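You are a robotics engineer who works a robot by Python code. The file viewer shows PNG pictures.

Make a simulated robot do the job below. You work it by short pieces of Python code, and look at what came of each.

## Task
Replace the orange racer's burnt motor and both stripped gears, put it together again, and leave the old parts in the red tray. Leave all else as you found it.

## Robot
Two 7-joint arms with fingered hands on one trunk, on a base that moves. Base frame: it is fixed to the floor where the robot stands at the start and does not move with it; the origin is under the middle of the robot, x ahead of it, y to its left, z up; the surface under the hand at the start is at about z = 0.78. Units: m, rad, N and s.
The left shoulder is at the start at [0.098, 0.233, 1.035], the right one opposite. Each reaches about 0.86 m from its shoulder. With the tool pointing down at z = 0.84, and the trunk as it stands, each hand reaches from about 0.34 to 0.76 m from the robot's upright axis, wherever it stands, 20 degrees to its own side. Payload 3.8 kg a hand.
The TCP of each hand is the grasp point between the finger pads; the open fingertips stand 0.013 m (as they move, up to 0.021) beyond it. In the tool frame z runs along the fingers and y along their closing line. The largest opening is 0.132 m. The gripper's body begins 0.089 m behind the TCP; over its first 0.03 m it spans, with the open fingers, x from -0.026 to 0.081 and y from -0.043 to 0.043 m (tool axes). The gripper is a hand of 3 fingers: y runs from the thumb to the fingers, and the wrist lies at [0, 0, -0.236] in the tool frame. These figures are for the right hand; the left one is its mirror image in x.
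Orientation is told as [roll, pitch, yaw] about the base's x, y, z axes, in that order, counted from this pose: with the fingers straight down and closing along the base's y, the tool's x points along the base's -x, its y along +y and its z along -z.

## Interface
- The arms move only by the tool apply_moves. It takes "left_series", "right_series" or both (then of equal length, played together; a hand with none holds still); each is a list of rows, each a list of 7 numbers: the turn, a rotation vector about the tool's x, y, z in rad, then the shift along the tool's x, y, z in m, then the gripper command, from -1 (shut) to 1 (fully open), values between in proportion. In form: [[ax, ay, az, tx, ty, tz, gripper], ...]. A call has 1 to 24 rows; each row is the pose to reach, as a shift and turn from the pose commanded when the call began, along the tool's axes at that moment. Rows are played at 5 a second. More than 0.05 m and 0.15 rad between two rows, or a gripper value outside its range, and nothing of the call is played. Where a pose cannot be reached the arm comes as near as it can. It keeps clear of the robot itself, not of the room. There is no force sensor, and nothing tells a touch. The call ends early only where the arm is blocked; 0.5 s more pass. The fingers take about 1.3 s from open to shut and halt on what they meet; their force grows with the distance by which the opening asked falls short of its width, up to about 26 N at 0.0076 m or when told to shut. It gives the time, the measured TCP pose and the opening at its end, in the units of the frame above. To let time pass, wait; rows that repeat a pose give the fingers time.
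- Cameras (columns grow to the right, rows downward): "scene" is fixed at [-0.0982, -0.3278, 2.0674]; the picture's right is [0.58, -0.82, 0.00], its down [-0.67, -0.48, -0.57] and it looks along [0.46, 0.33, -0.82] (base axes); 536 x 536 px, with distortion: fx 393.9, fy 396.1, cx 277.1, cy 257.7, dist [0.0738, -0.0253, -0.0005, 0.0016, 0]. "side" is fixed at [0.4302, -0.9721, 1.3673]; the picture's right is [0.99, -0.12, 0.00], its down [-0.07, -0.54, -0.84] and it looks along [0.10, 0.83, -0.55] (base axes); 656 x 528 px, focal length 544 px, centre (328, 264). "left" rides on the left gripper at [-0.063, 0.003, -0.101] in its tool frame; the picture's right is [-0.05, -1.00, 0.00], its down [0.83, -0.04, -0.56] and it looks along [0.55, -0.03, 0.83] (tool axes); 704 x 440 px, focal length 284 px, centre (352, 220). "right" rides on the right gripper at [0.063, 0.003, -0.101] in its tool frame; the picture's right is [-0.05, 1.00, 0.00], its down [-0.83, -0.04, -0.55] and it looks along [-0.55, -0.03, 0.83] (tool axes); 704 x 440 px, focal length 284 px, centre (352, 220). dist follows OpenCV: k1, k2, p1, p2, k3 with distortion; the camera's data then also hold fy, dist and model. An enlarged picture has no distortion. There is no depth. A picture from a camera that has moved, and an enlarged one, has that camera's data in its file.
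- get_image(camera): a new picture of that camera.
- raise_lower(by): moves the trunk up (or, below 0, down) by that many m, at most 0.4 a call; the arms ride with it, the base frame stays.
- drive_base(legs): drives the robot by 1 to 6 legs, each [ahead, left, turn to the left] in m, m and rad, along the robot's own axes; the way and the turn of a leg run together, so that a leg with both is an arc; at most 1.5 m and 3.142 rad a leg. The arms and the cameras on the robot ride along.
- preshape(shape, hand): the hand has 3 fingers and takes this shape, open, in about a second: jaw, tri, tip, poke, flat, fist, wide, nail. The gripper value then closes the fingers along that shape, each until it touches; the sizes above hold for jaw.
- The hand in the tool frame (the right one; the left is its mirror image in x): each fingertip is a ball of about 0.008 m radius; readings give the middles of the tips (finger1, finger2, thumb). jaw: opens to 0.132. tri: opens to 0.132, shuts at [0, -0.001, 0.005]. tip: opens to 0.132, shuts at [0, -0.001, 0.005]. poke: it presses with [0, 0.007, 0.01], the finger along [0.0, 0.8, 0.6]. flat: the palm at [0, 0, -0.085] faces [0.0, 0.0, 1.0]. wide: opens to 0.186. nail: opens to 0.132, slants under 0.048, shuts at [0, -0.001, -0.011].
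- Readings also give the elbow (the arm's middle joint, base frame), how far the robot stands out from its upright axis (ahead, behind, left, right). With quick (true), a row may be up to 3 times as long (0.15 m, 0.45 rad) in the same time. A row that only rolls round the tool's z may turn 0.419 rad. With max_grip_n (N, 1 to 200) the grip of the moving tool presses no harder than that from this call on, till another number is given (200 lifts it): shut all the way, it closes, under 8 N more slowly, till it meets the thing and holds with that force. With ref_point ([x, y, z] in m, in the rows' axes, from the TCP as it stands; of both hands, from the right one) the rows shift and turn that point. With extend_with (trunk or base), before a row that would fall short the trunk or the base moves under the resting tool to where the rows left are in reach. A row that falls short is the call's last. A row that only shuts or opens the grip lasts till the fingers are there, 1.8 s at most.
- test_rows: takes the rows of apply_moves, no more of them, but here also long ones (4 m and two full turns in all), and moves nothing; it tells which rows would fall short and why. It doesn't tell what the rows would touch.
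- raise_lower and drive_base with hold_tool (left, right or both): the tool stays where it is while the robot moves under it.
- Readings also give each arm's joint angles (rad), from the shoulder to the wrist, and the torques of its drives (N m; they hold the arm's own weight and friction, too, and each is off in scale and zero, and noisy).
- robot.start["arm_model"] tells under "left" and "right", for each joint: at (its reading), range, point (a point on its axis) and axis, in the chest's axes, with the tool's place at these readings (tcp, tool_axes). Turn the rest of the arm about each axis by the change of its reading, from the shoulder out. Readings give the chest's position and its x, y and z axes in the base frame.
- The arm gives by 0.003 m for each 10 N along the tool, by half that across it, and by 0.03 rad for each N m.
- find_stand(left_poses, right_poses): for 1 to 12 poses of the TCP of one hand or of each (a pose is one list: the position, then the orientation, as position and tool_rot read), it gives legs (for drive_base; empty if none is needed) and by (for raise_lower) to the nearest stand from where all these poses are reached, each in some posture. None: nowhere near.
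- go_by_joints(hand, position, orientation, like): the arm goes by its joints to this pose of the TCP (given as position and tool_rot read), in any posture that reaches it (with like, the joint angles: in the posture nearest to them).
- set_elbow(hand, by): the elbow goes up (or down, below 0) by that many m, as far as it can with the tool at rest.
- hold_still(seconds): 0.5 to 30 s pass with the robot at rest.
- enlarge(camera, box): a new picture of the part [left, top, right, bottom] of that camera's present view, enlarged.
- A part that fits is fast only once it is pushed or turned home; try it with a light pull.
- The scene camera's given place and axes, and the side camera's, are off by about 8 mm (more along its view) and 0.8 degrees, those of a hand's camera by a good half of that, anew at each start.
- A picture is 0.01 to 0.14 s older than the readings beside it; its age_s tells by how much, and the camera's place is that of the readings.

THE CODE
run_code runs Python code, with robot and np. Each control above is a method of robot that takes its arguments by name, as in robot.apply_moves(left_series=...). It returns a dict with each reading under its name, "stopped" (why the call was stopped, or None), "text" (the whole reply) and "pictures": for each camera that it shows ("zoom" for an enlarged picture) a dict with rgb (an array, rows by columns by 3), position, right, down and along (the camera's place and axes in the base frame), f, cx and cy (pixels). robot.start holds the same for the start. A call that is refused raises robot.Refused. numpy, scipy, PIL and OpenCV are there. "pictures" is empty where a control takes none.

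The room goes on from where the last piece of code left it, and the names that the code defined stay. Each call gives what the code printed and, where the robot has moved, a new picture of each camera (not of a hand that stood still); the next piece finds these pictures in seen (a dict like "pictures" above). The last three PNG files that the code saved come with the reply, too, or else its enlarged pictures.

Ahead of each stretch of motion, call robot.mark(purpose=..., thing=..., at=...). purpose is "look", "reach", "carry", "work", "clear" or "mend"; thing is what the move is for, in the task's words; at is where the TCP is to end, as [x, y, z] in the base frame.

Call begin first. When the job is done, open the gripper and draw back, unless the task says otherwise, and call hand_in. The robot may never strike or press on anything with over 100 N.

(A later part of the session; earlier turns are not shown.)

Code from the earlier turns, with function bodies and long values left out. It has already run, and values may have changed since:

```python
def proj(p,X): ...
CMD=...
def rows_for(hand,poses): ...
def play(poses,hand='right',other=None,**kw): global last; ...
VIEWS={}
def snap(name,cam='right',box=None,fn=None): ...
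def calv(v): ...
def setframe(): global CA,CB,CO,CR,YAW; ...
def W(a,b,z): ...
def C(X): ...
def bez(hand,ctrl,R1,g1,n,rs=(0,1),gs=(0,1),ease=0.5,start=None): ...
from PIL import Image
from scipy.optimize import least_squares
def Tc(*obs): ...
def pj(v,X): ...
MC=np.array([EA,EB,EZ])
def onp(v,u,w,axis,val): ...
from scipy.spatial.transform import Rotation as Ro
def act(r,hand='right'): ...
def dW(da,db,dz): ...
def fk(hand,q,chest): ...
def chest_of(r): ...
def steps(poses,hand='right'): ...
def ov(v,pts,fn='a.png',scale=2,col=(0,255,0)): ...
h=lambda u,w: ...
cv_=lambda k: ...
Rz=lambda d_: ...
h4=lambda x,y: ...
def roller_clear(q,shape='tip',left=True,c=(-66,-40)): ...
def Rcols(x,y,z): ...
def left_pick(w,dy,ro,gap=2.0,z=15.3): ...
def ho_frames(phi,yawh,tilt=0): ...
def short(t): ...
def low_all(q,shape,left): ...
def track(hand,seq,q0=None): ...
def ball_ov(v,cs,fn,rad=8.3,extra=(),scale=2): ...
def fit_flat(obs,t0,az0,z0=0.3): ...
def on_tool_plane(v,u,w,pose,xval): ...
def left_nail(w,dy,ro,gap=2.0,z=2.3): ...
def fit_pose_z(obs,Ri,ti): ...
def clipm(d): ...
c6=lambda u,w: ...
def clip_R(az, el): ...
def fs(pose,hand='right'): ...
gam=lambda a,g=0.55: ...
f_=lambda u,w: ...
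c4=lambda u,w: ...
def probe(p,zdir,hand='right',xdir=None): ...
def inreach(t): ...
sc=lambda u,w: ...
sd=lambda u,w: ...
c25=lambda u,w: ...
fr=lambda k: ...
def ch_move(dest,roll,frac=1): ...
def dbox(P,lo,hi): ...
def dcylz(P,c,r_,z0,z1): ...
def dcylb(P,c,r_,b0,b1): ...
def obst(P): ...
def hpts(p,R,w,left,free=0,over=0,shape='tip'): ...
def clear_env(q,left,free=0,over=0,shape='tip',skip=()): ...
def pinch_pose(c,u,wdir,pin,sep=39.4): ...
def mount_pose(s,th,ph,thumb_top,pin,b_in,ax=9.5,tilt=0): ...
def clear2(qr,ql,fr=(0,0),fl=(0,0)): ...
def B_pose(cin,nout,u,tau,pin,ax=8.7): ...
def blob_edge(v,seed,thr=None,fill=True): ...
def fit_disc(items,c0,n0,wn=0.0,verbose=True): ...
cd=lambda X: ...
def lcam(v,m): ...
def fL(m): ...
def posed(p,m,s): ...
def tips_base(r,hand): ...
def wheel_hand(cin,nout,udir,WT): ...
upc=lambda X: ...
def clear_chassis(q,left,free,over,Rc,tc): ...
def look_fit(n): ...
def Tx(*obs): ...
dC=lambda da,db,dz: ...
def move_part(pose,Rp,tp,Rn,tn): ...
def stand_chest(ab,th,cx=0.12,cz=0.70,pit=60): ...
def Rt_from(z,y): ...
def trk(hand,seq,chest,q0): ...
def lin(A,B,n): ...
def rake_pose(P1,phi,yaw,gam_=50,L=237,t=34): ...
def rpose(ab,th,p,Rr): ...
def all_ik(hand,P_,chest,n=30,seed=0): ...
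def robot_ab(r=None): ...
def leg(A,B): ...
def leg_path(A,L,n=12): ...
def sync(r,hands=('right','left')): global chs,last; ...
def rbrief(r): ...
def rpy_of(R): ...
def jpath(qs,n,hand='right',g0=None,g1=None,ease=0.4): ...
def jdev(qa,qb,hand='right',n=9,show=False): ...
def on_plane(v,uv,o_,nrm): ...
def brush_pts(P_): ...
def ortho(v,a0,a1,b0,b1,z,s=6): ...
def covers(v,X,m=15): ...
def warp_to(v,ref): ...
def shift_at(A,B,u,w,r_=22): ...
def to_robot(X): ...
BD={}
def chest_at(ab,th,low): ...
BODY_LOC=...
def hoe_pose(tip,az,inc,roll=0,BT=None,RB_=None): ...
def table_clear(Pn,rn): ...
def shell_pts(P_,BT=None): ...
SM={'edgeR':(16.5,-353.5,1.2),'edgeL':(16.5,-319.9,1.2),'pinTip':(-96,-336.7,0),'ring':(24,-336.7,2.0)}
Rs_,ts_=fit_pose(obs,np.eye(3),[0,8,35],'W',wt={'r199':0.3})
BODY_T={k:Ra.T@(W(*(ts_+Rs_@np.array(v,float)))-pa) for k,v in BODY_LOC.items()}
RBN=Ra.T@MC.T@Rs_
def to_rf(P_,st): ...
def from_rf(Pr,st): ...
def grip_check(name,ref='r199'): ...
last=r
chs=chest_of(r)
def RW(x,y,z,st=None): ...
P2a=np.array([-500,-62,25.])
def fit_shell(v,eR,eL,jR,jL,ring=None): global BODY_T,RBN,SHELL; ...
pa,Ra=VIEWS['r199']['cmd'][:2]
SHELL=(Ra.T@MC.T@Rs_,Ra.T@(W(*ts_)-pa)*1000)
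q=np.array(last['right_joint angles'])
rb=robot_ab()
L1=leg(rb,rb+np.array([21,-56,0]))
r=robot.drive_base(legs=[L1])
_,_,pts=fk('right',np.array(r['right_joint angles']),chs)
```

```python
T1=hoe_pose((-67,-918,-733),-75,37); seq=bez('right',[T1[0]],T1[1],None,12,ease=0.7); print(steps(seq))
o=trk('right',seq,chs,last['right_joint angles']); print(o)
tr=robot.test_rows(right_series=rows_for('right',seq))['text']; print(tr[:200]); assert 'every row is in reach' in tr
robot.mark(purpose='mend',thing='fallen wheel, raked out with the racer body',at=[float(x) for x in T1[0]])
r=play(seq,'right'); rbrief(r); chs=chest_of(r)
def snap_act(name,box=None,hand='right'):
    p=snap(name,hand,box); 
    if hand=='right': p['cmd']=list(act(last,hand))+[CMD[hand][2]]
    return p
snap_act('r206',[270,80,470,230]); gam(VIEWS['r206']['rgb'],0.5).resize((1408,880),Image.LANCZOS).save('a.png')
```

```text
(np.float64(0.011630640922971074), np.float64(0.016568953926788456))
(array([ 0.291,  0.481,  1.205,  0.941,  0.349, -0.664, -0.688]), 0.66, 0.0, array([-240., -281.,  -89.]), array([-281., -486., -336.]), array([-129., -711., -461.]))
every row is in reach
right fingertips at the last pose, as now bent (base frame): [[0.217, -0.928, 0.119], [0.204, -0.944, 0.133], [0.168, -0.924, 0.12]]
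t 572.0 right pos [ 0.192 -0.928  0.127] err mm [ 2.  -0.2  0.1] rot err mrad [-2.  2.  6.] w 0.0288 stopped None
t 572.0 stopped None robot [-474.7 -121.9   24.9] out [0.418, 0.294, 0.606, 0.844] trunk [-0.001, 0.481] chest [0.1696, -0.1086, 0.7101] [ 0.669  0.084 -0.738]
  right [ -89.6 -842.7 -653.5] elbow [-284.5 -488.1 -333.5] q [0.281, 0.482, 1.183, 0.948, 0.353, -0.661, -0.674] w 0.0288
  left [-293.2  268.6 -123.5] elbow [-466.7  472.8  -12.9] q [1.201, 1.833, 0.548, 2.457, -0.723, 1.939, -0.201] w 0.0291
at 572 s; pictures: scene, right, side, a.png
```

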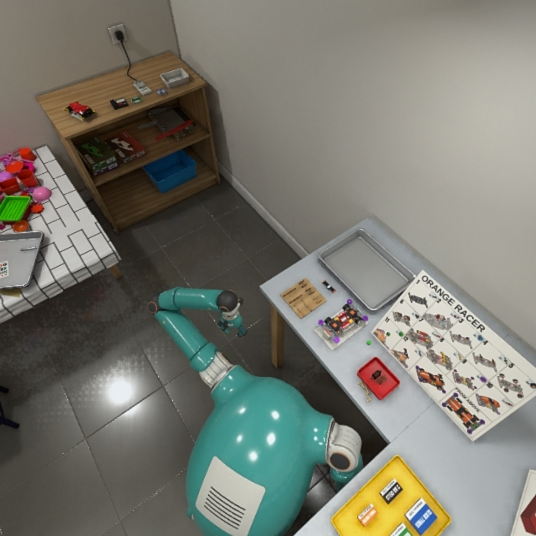

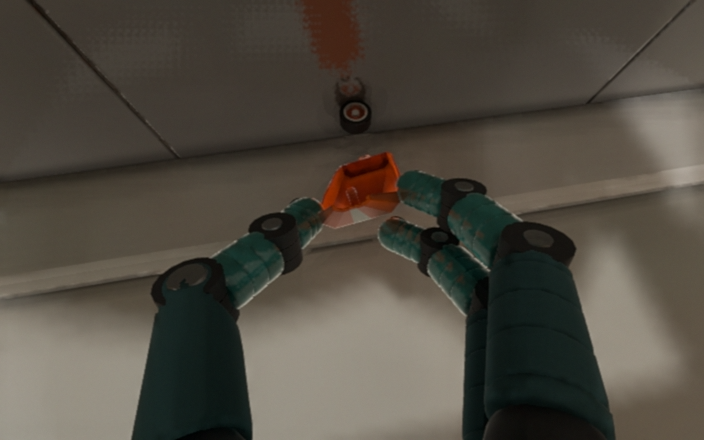

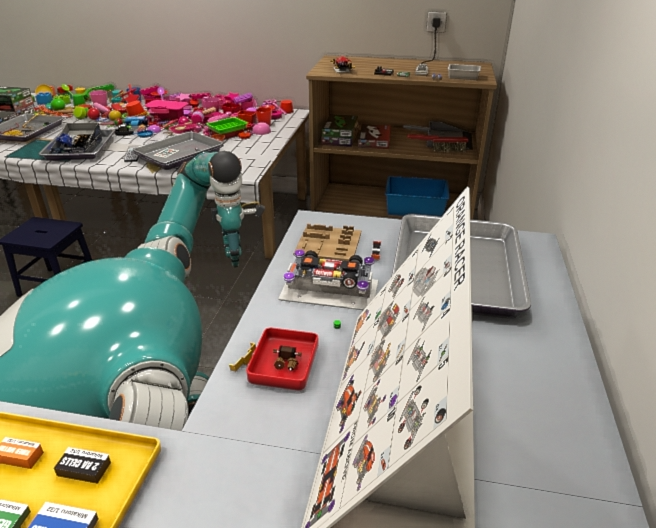

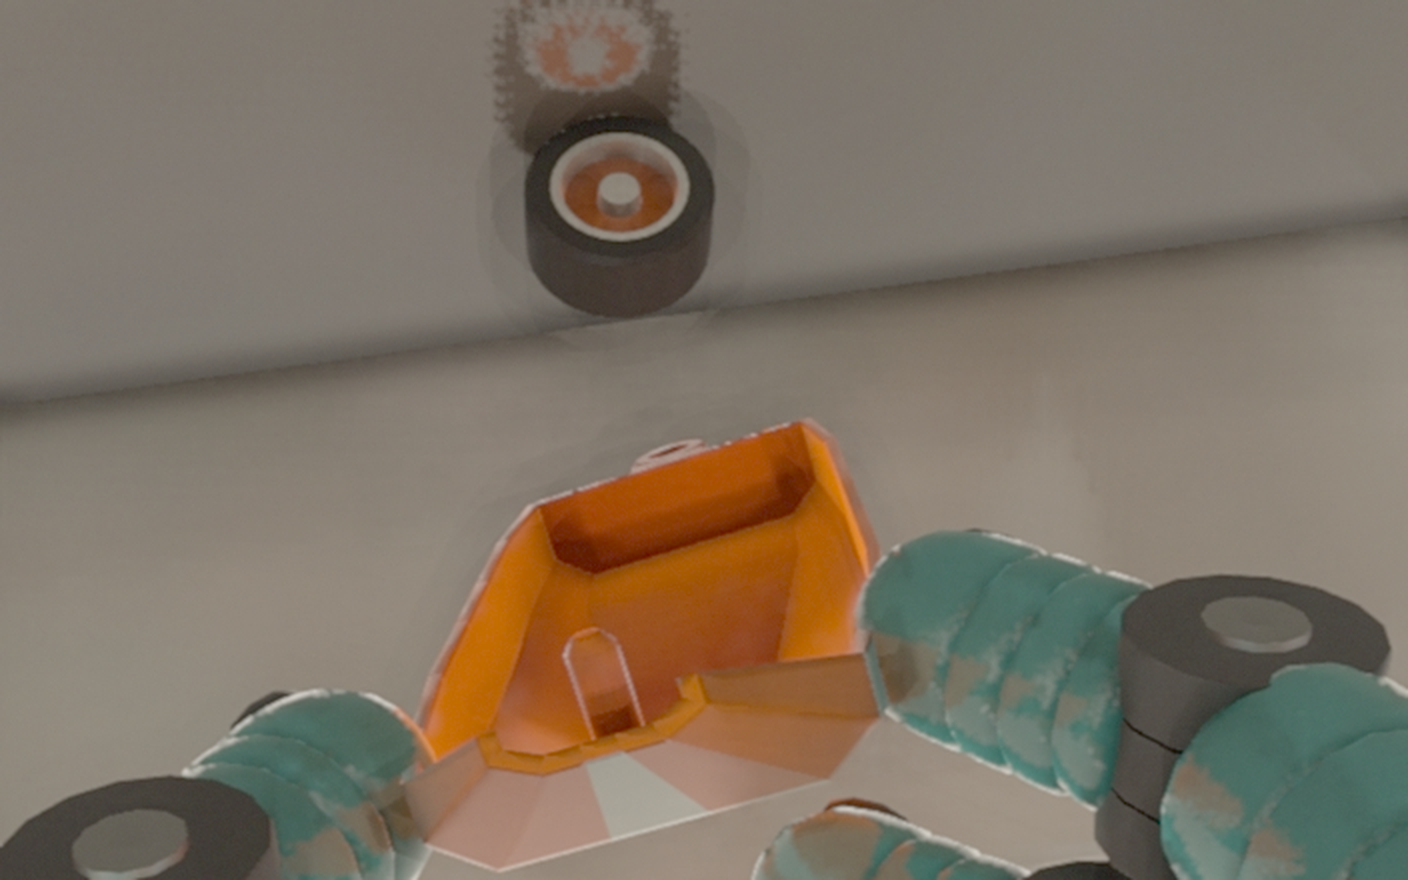

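```python
def fit_wheel_up(v,front,back,c0,az0):
    """standing wheel: front/back are outline points of the two faces' circles (r 13)"""
    tt=np.linspace(0,2*np.pi,200)
    def circ(c,az,off):
        n=np.array([np.cos(az),np.sin(az),0]); u=np.array([-n[1],n[0],0]); P=c+n*off+13*(np.outer(np.cos(tt),u)+np.outer(np.sin(tt),[0,0,1])); return proj(calv(v),CO+(P/1000)@CR.T)
    def f(x):
        A=circ(x[:3],x[3],6.1); B=circ(x[:3],x[3],-6.1)
        return [np.min(np.linalg.norm(A-p_,axis=1)) for p_ in front]+[np.min(np.linalg.norm(B-p_,axis=1)) for p_ in back]
    s=least_squares(f,np.r_[c0,np.radians(az0)],x_scale=[1,1,1,0.05],diff_step=1e-4); print('wheel',np.round(s.x[:3],1),'axis az',round(np.degrees(s.x[3]),1),np.round(s.fun,1)); return s.x
print('hub on z=13:',onp('r206',*h(620,187),2,-767))
xw=fit_wheel_up('r206',[h(*p_) for p_ in[(525,193),(714,190),(620,117),(620,257),(553,141),(686,140),(553,238),(688,236)]],[h(*p_) for p_ in[(620,317),(550,295),(690,293),(528,255),(711,250)]],[-70,-908,-767],100)
print('skirt',onp('r206',*h(100,395),2,-780),onp('r206',*h(1300,232),2,-780))
fit_shell('r206',h(535,506),h(806,421),h(421,843),h(878,716),h(668,455))
print({k:np.round(v,0) for k,v in shell_pts(act(last)).items()})
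```

```text
hub on z=13: [ -66.9 -901.6 -767. ]
wheel [ -65.8 -912.7 -771.8] axis az 91.0 [0.5 0.2 1.6 2.2 2.1 1.8 0.7 0.9 1.8 0.3 0.5 1.  1.2]
skirt [-147.1 -946.4 -780. ] [  52.8 -946.6 -780. ]
shell turned [-0.3  7.1  0.9] shift [ 0.6 -0.7 -0.2] res [ 4. -4. -6.  1.  0.  1.  0. -0.  2.  3.]
{'tip': array([ -65., -917., -734.]), 'edgeR': array([ -84., -912., -727.]), 'edgeL': array([ -52., -903., -727.]), 'edge': array([ -68., -907., -727.]), 'nose': array([ -92., -816., -650.]), 'stub': array([ -67., -912., -706.]), 'pinch': array([ -86., -840., -659.])}
at 572 s; pictures: none, as the robot has not moved
```

```python
def edge_pose(e,az,inc):
    P_=hoe_pose((0,0,0),az,inc); d=shell_pts(P_)['edge']; return (P_[0]+dW(*(np.array(e,float)-d)),P_[1],P_[2])
err=act(last)[0]-CMD['right'][0]; print(MC@err*1000)
Ea=edge_pose((-67,-922,-742),-82,36); Eb=edge_pose((-67,-921.5,-761),-82,36); Ec=edge_pose((-67.5,-902,-761),-82,36)
seq=bez('right',[Ea[0]],Ea[1],None,4)+bez('right',[Eb[0]],None,None,4,start=Ea,ease=0.7)
print(trk('right',seq,chs,last['right_joint angles']),{k:np.round(v) for k,v in shell_pts(Eb).items()})
tr=robot.test_rows(right_series=rows_for('right',seq))['text']; print(tr[:200]); assert 'every row is in reach' in tr
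r=play(seq,'right'); rbrief(r); chs=chest_of(r); print({k:np.round(v,0) for k,v in shell_pts(act(last)).items()})
snap_act('r207',[270,80,470,230]); gam(VIEWS['r207']['rgb'],0.5).resize((1408,880),Image.LANCZOS).save('a.png')
```

```text
[1.952 0.367 0.065]
(array([ 0.429,  0.619,  1.216,  0.577,  0.16 , -0.496, -0.52 ]), 0.54, 0.0, array([-237., -280.,  -90.]), array([-217., -491., -334.]), array([-103., -711., -502.])) {'tip': array([ -66., -932., -768.]), 'edgeR': array([ -84., -924., -761.]), 'edgeL': array([ -50., -919., -761.]), 'edge': array([ -67., -921., -761.]), 'nose': array([ -80., -826., -687.]), 'stub': array([ -66., -926., -740.]), 'pinch': array([ -77., -851., -695.])}
every row is in reach
right fingertips at the last pose, as now bent (base frame): [[0.225, -0.944, 0.083], [0.209, -0.957, 0.097], [0.176, -0.934, 0.083]]
t 574.0 right pos [ 0.198 -0.941  0.09 ] err mm [ 0.6 -1.4 -0.3] rot err mrad [-2. -2.  2.] w 0.0288 stopped None
t 574.0 stopped None robot [-474.7 -121.9   24.9] out [0.418, 0.294, 0.606, 0.861] trunk [-0.001, 0.481] chest [0.1696, -0.1087, 0.71] [ 0.669  0.084 -0.738]
  right [ -79.9 -853.8 -690.1] elbow [-217.2 -493.3 -332.6] q [0.429, 0.621, 1.211, 0.571, 0.159, -0.489, -0.513] w 0.0288
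  left [-293.1  268.5 -123.5] elbow [-466.7  472.8  -12.9] q [1.201, 1.833, 0.548, 2.457, -0.723, 1.939, -0.201] w 0.0291
{'tip': array([ -64., -933., -768.]), 'edgeR': array([ -82., -925., -761.]), 'edgeL': array([ -49., -920., -761.]), 'edge': array([ -66., -923., -761.]), 'nose': array([ -79., -827., -688.]), 'stub': array([ -65., -927., -740.]), 'pinch': array([ -76., -852., -696.])}
at 574 s; pictures: scene, right, side, a.png
```

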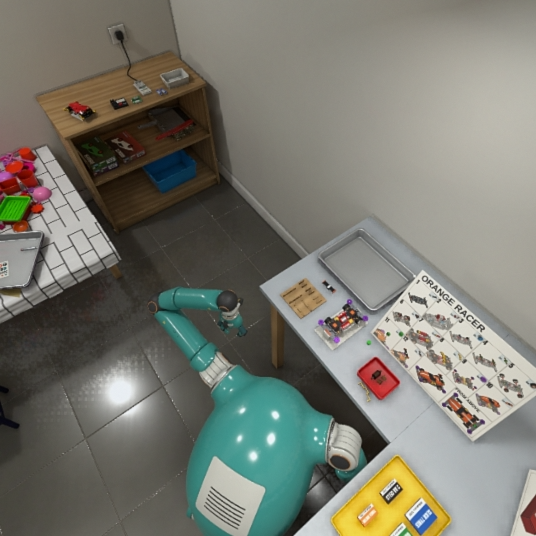

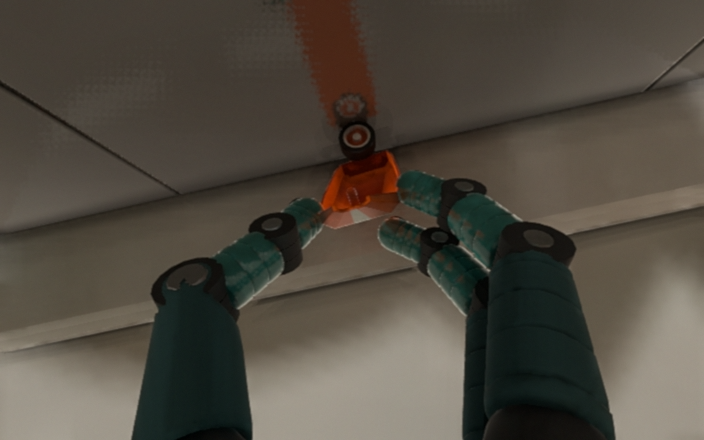

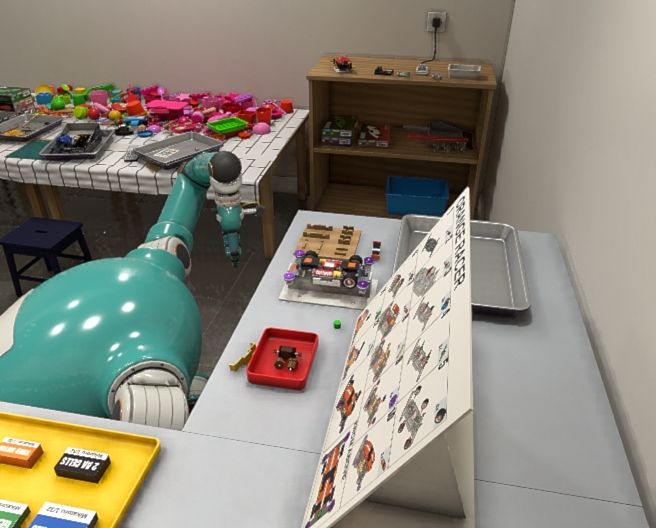

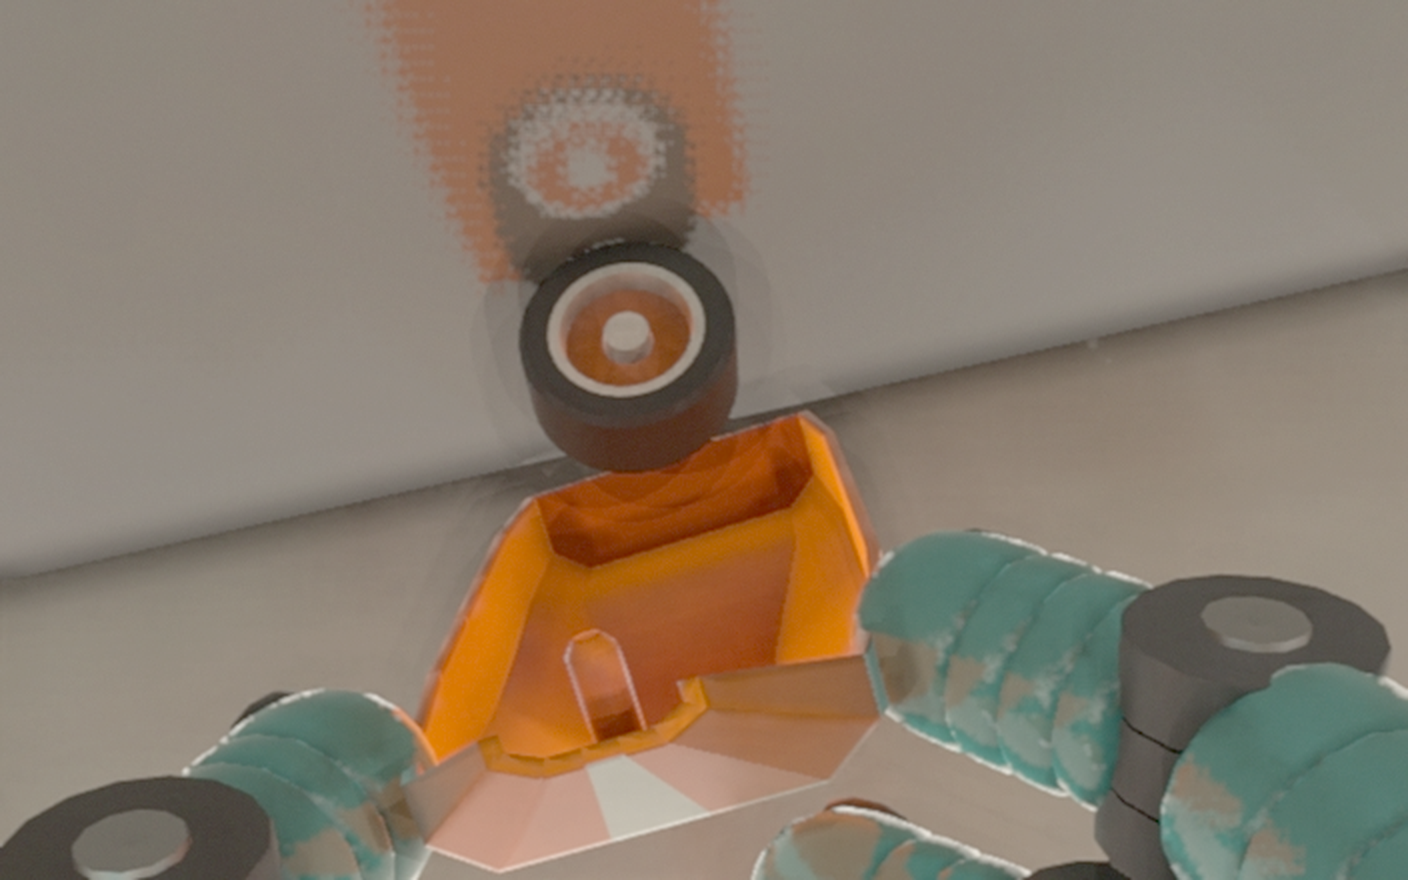

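```python
print(Tc(('r206',*h(620,187)),('r207',*h(626,330))),onp('r207',*h(626,330),2,-767))
Ec=(CMD['right'][0]+dW(-2,23,0),CMD['right'][1],CMD['right'][2])
seq=bez('right',[Ec[0]],None,None,8,ease=0.3)
r=play(seq,'right'); print({k:np.round(v,0) for k,v in shell_pts(act(last)).items()})
snap_act('r208',[270,60,470,210]); gam(VIEWS['r208']['rgb'],0.5).resize((1408,880),Image.LANCZOS).save('a.png')
```

```text
(array([ -68.1, -896.9, -763. ]), [0.38, 0.38]) [ -68.1 -902.  -767. ]
t 575.9 right pos [ 0.203 -0.916  0.09 ] err mm [ 0.6  0.7 -0.3] rot err mrad [-2. -2.  2.] w 0.0288 stopped None
{'tip': array([ -67., -908., -768.]), 'edgeR': array([ -85., -900., -761.]), 'edgeL': array([ -52., -895., -761.]), 'edge': array([ -68., -898., -761.]), 'nose': array([ -82., -802., -688.]), 'stub': array([ -68., -902., -740.]), 'pinch': array([ -79., -827., -696.])}
at 576 s; pictures: scene, right, side, a.png
```

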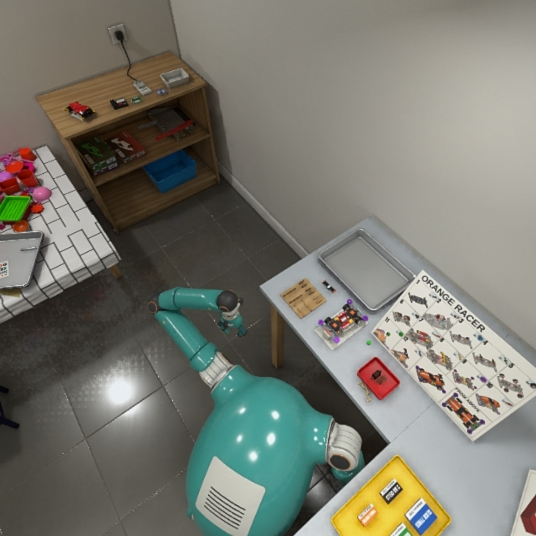

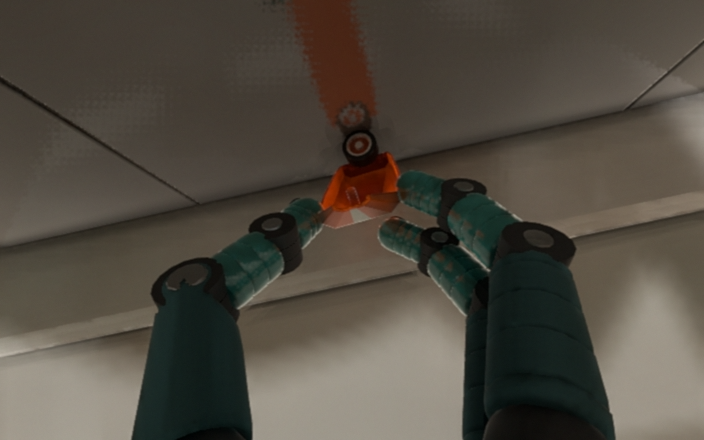

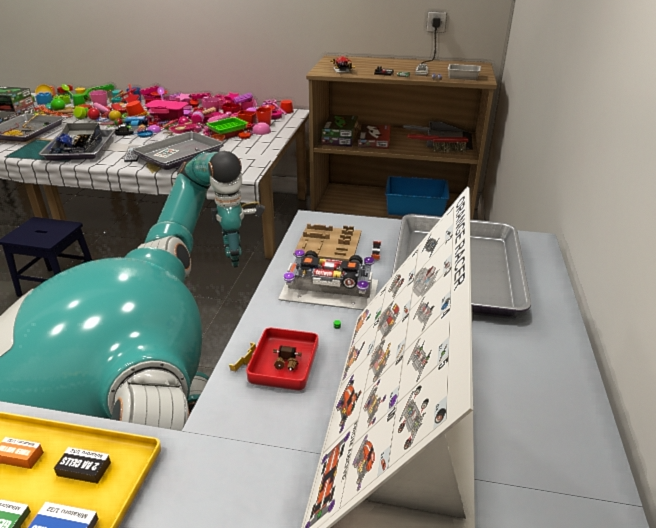

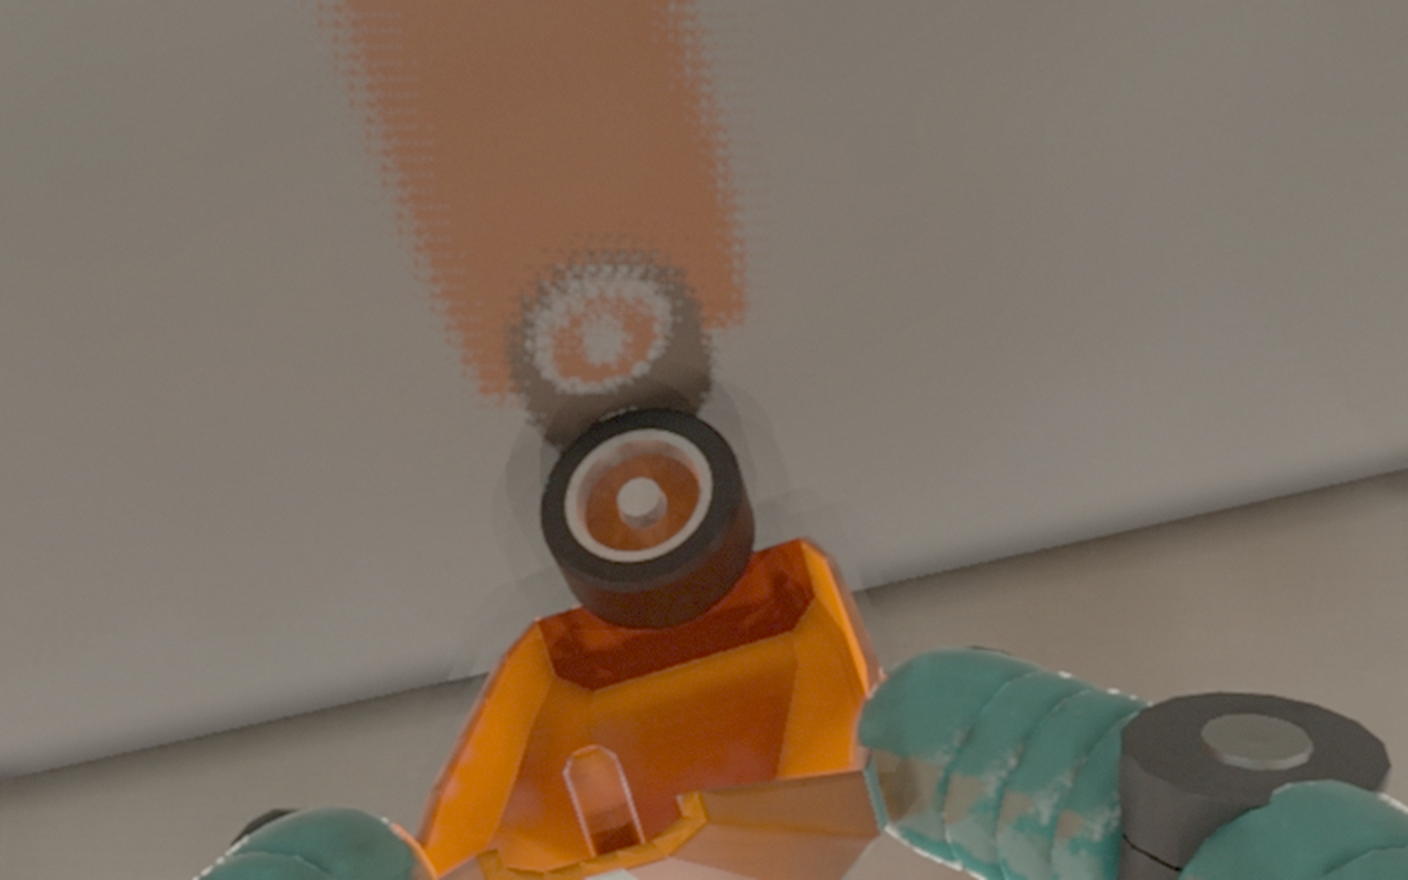

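```python
fit_shell('r208',h(536,622),h(806,538),h(424,843+117),h(878,716+117))
e0_=shell_pts(CMD['right'])['edge']; print(e0_)
def drag_path(e0,az0,az1,L,n,inc0,inc1,z1,ease=0.5):
    s=np.arange(1,n+1)/n; sp=(1-ease)*s+ease*(3*s**2-2*s**3); out=[]
    for t in sp:
        u=np.linspace(0,t,50); az=np.radians(az0+(az1-az0)*u); d=-np.array([np.trapezoid(np.cos(az),u),np.trapezoid(np.sin(az),u)])*L
        out.append(edge_pose((e0[0]+d[0],e0[1]+d[1],e0[2]+(z1-e0[2])*min(1,3*t)),az0+(az1-az0)*t,inc0+(inc1-inc0)*t))
    return out
Mb=MC@CMD['right'][1]@RBN; az_now=np.degrees(np.arctan2(Mb[1,0],Mb[0,0])); inc_now=np.degrees(-np.arcsin(Mb[2,0])); print(az_now,inc_now)
seq=drag_path(e0_,az_now,-70,130,14,inc_now,33,-762); print(steps(seq),shell_pts(seq[-1])['edge'],trk('right',seq,chs,last['right_joint angles']))
tr=robot.test_rows(right_series=rows_for('right',seq))['text']; print(tr[:60]); assert 'every row is in reach' in tr
r=play(seq,'right'); rbrief(r); chs=chest_of(r)
snap_act('r209',[270,60,470,210]); gam(VIEWS['r209']['rgb'],0.5).resize((1408,880),Image.LANCZOS).save('a.png')
```

```text
shell turned [-0.4  7.   1. ] shift [ 0.5 -0.6 -0. ] res [ 5. -2. -5.  2. -1.  1.  1. -0.]
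[ -68.769 -898.861 -760.799]
-81.91997086329171 35.81653125139061
(np.float64(0.011862608420595108), np.float64(0.01900882386198303)) [-100.25  -772.972 -762.   ] (array([ 0.294,  0.029,  1.115,  1.398, -0.028, -0.584, -0.47 ]), 0.43, 0.0, array([-239., -281.,  -89.]), array([-367., -374., -372.]), array([-184., -563., -514.]))
every row is in reach
right fingertips at the last pose, as 
t 579.1 right pos [ 0.196 -0.786  0.085] err mm [ 0.1 -1.4 -0.5] rot err mrad [-4.  6.  1.] w 0.0288 stopped None
t 579.1 stopped None robot [-474.7 -121.9   24.9] out [0.418, 0.294, 0.606, 0.702] trunk [-0.001, 0.481] chest [0.1697, -0.1087, 0.7095] [ 0.669  0.084 -0.738]
  right [-129.1 -706.4 -695.1] elbow [-365.7 -373.1 -374.8] q [0.304, 0.026, 1.127, 1.396, -0.031, -0.583, -0.483] w 0.0288
  left [-293.1  268.5 -123.5] elbow [-466.7  472.8  -12.9] q [1.201, 1.834, 0.548, 2.456, -0.721, 1.939, -0.202] w 0.0291
at 579 s; pictures: scene, right, side, a.png
```

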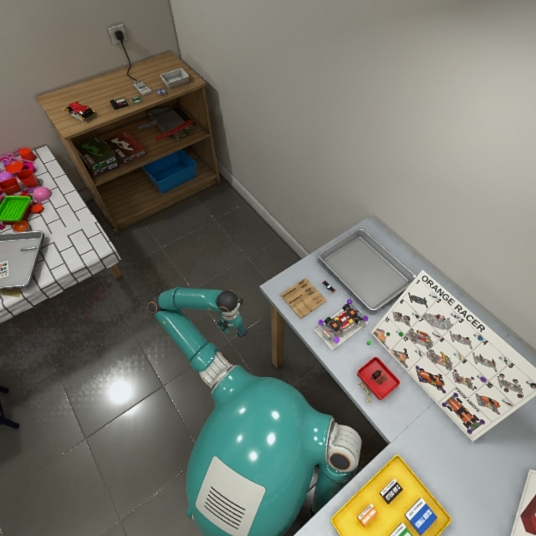

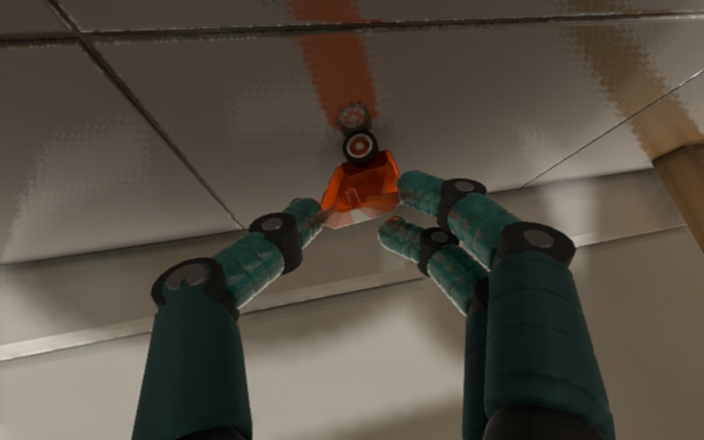

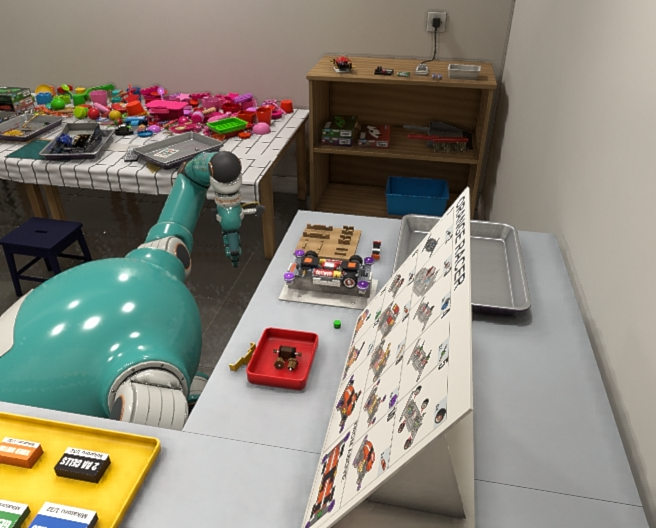

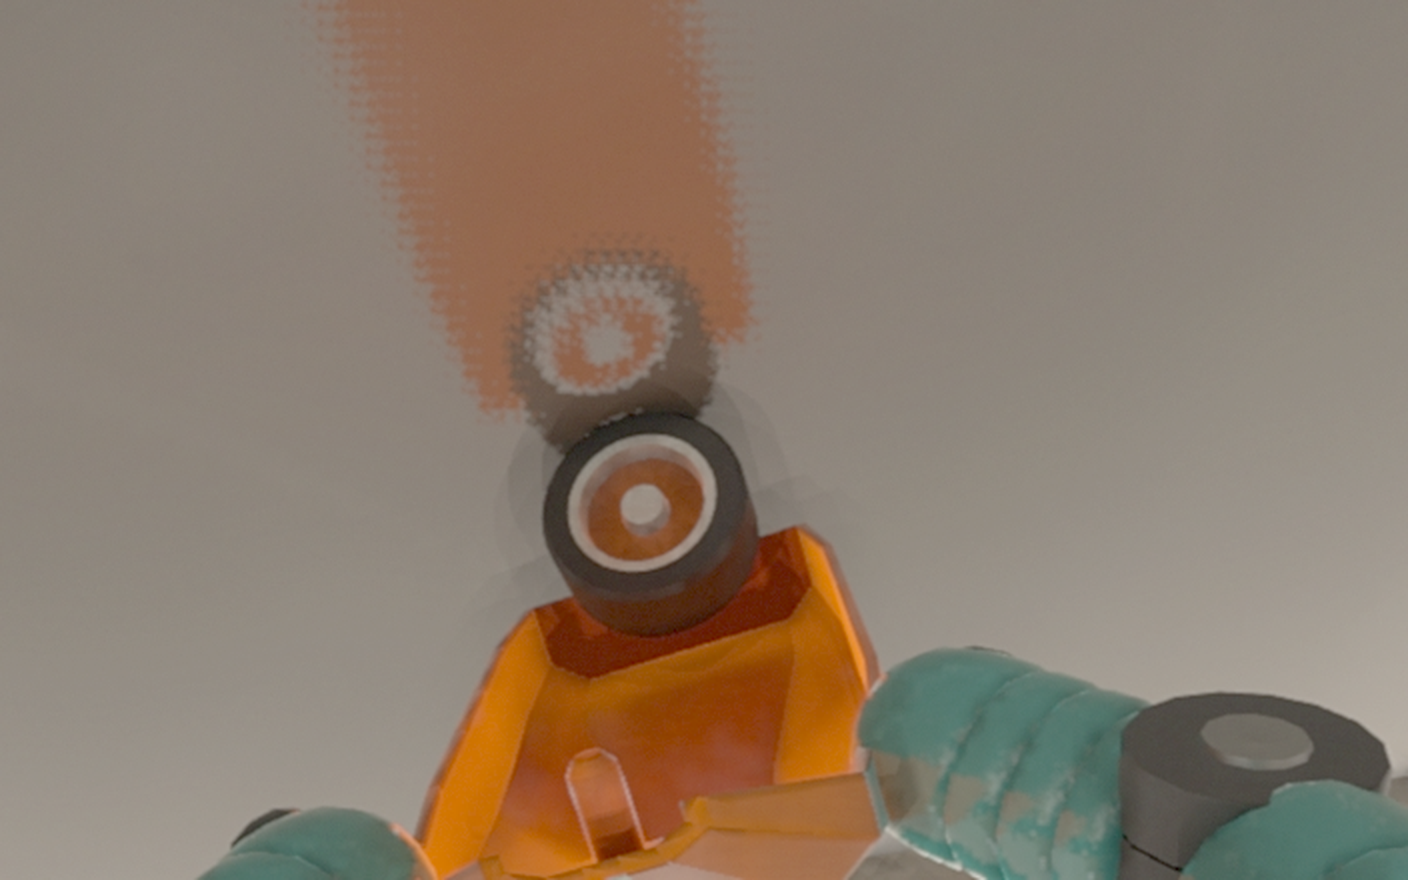

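```python
fit_shell('r209',h(531,611),h(802,525),h(426,843+119),h(878,716+119))
def drag_leg(L,w):
    rb=robot_ab(); e=shell_pts(act(last))['edge']; rr=Rz(rb[2]).T[:2,:2]@(e[:2]-rb[:2])/1000
    Mb=MC@act(last)[1]@RBN; az=np.arctan2(Mb[1,0],Mb[0,0])-np.radians(rb[2])
    return [float(-L*np.cos(az)+w*rr[1]),float(-L*np.sin(az)-w*rr[0]),float(w)]
L1=drag_leg(0.28,0.17); print(L1,[np.round(x) for x in leg_path(robot_ab(),L1,3)])
r=robot.drive_base(legs=[L1]); sync(r); rbrief(r); print({k:np.round(v,0) for k,v in shell_pts(act(last)).items()})
snap_act('r210',[270,60,470,210]); gam(VIEWS['r210']['rgb'],0.5).resize((1408,880),Image.LANCZOS).save('a.png')
```

```text
shell turned [-0.5  7.9  1. ] shift [ 0.5 -0.6  0. ] res [ 5. -2. -5.  2. -1.  1.  1. -0.]
[-0.10231985798333329, 0.2677556905561755, 0.17] [array([-475., -122.,   25.]), array([-545.,  -57.,   28.]), array([-619.,    3.,   31.]), array([-696.,   60.,   35.])]
t 582.2 stopped None robot [-698.8   56.8   34.4] out [0.418, 0.294, 0.606, 0.702] trunk [0.0, 0.482] chest [0.0089, 0.1523, 0.711] [ 0.645  0.199 -0.738]
  right [-255.1 -455.6 -695.3] elbow [-543.2 -165.8 -371.5] q [0.304, 0.026, 1.127, 1.396, -0.031, -0.583, -0.483] w 0.0288
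  left [-583.1  476.8 -123.1] elbow [-792.4  649.2  -14.1] q [1.201, 1.833, 0.55, 2.456, -0.721, 1.939, -0.202] w 0.0291
{'tip': array([-210., -526., -771.]), 'edgeR': array([-230., -525., -764.]), 'edgeL': array([-201., -508., -764.]), 'edge': array([-215., -517., -764.]), 'nose': array([-264., -431., -694.]), 'stub': array([-213., -520., -742.]), 'pinch': array([-252., -453., -701.])}
at 582 s; pictures: scene, right, left, side, a.png
```

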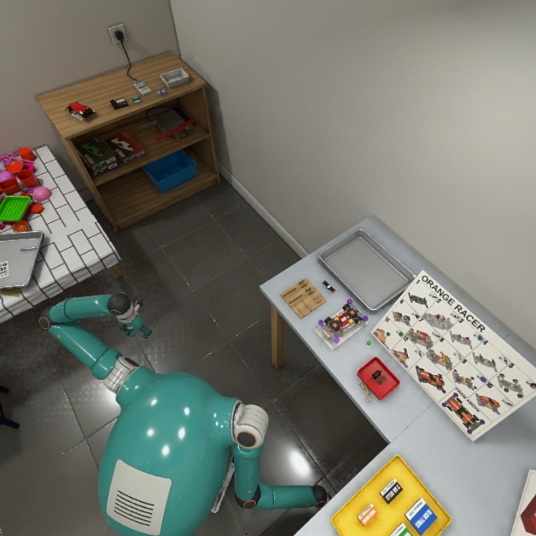

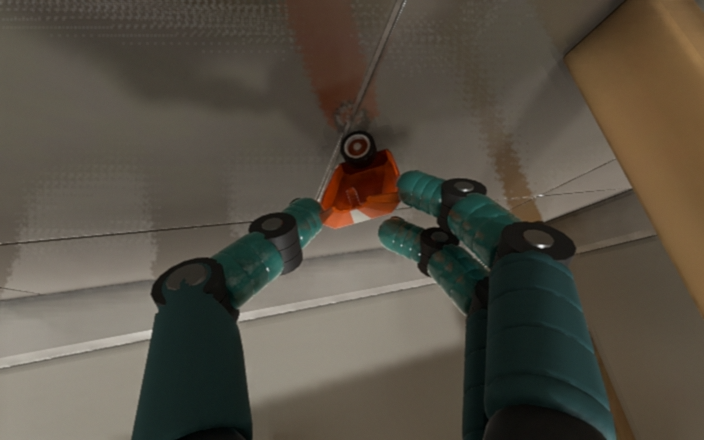

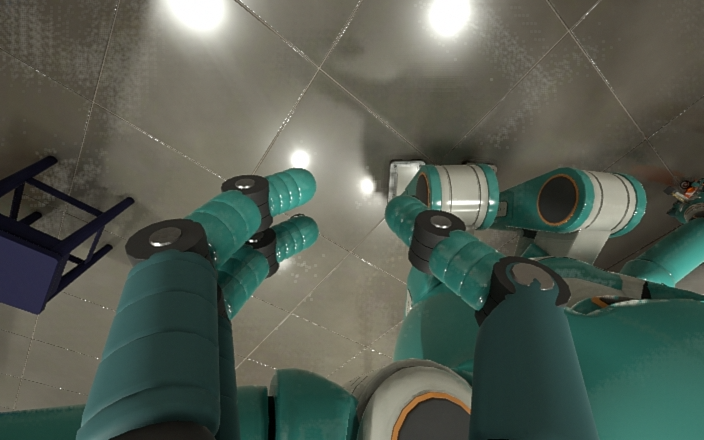

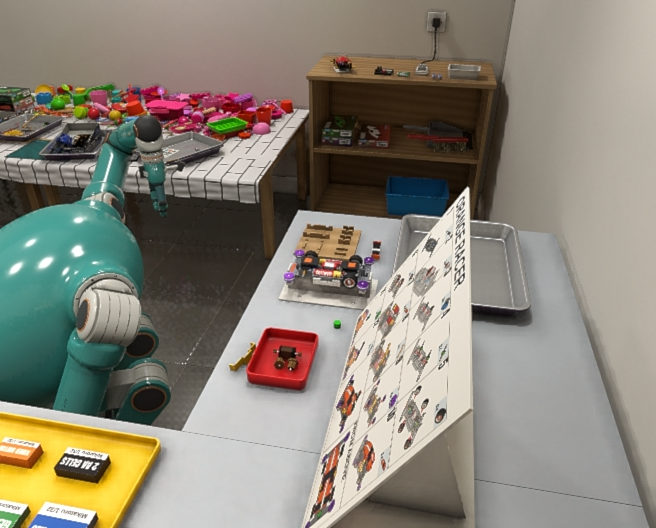

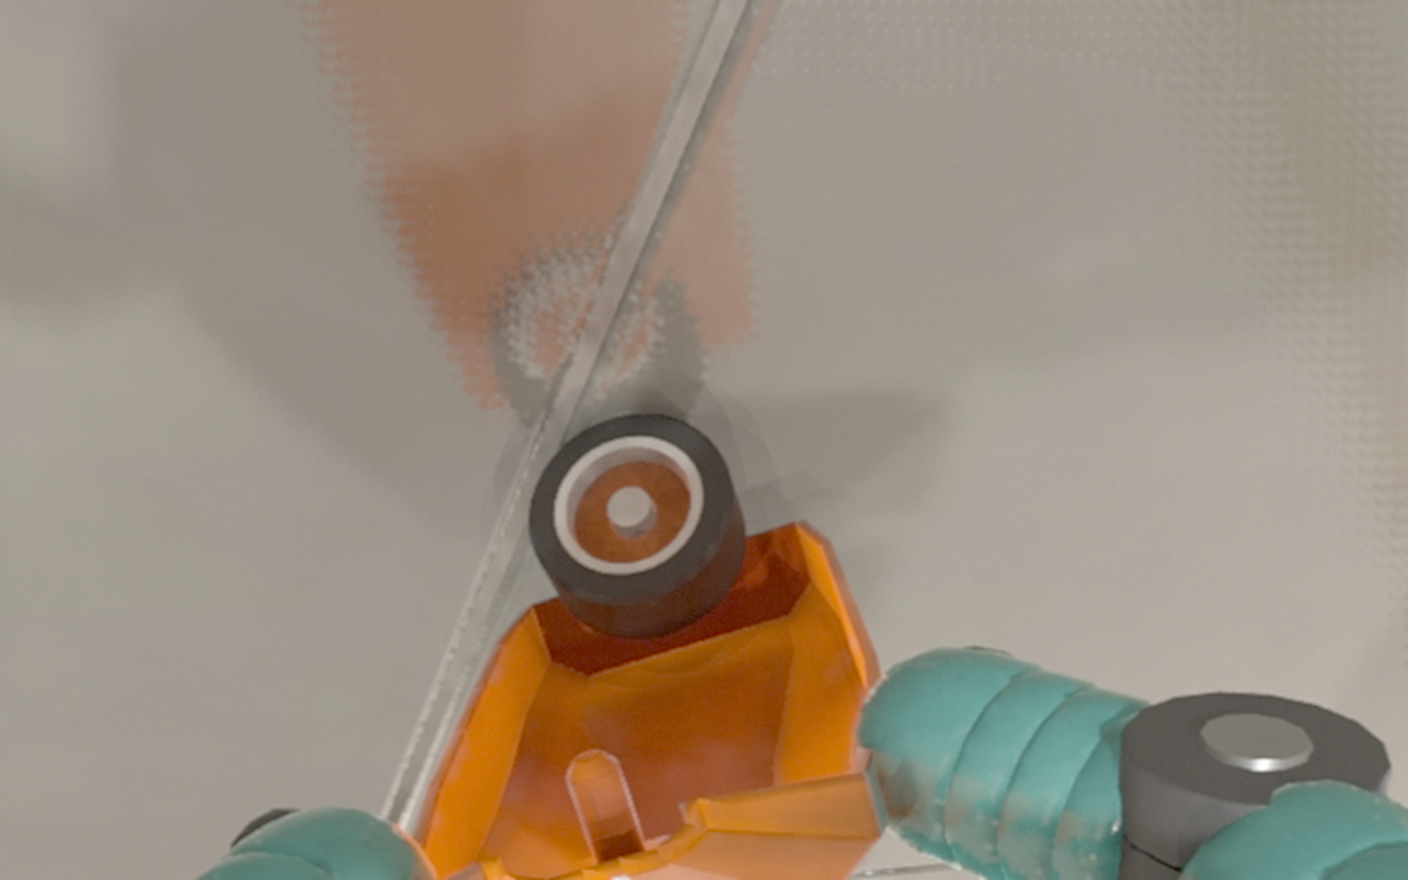

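```python
snap('l210','left'); print('stool feet',[onp('l210',*uv,2,-780) for uv in[(133,199),(56,158)]])
L1=drag_leg(0.42,0.0); pth=leg_path(robot_ab(),L1,2); print(L1,[np.round(x) for x in pth])
st=[onp('l210',*uv,2,-780)[:2] for uv in[(133,199),(56,158)]]; dmin=min(np.linalg.norm(s_-pth[-1][:2]) for s_ in st); print(dmin)
assert dmin>520
r=robot.drive_base(legs=[L1]); sync(r); rbrief(r); print({k:np.round(v,0) for k,v in shell_pts(act(last)).items()})
snap_act('r211',[270,60,470,210]); gam(VIEWS['r211']['rgb'],0.5).resize((1408,880),Image.LANCZOS).save('a.png')
```

```text
stool feet [array([-1257.8,   777.3,  -780. ]), array([-1247.9,   979.2,  -780. ])]
[0.03431809863016682, 0.418595590165986, 0.0] [array([-699.,   57.,   34.]), array([-803.,  239.,   34.]), array([-907.,  421.,   34.])]
499.5255957213089
Traceback (most recent call last):
  File "code465", line 4, in <module>
    assert dmin>520
           ^^^^^^^^
AssertionError
at 582 s; pictures: none, as the robot has not moved
```

```python
L1=drag_leg(0.40,0.0)
r=robot.drive_base(legs=[L1]); sync(r); rbrief(r); print({k:np.round(v,0) for k,v in shell_pts(act(last)).items()})
snap_act('r211',[270,60,470,210]); gam(VIEWS['r211']['rgb'],0.5).resize((1408,880),Image.LANCZOS).save('a.png')
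snap('c211','scene',[215,440,295,520]); Image.fromarray(VIEWS['c211']['rgb']).resize((1072,1072),Image.LANCZOS).save('b.png')
```

```text
t 586.4 stopped None robot [-899.8  405.    34.6] out [0.418, 0.294, 0.606, 0.702] trunk [0.0, 0.482] chest [-0.0781, 0.5431, 0.7106] [ 0.644  0.2   -0.738]
  right [-453.8 -107.2 -694.5] elbow [-742.4  178.5 -374.2] q [0.304, 0.026, 1.127, 1.396, -0.031, -0.583, -0.483] w 0.0288
  left [-783.6  824.5 -122.7] elbow [-993.4  993.4  -15.4] q [1.201, 1.833, 0.55, 2.456, -0.721, 1.939, -0.202] w 0.0291
{'tip': array([-409., -178., -770.]), 'edgeR': array([-429., -177., -763.]), 'edgeL': array([-399., -160., -763.]), 'edge': array([-414., -168., -763.]), 'nose': array([-463.,  -82., -693.]), 'stub': array([-412., -172., -742.]), 'pinch': array([-451., -104., -700.])}
at 586 s; pictures: scene, right, left, side, a.png, b.png
```

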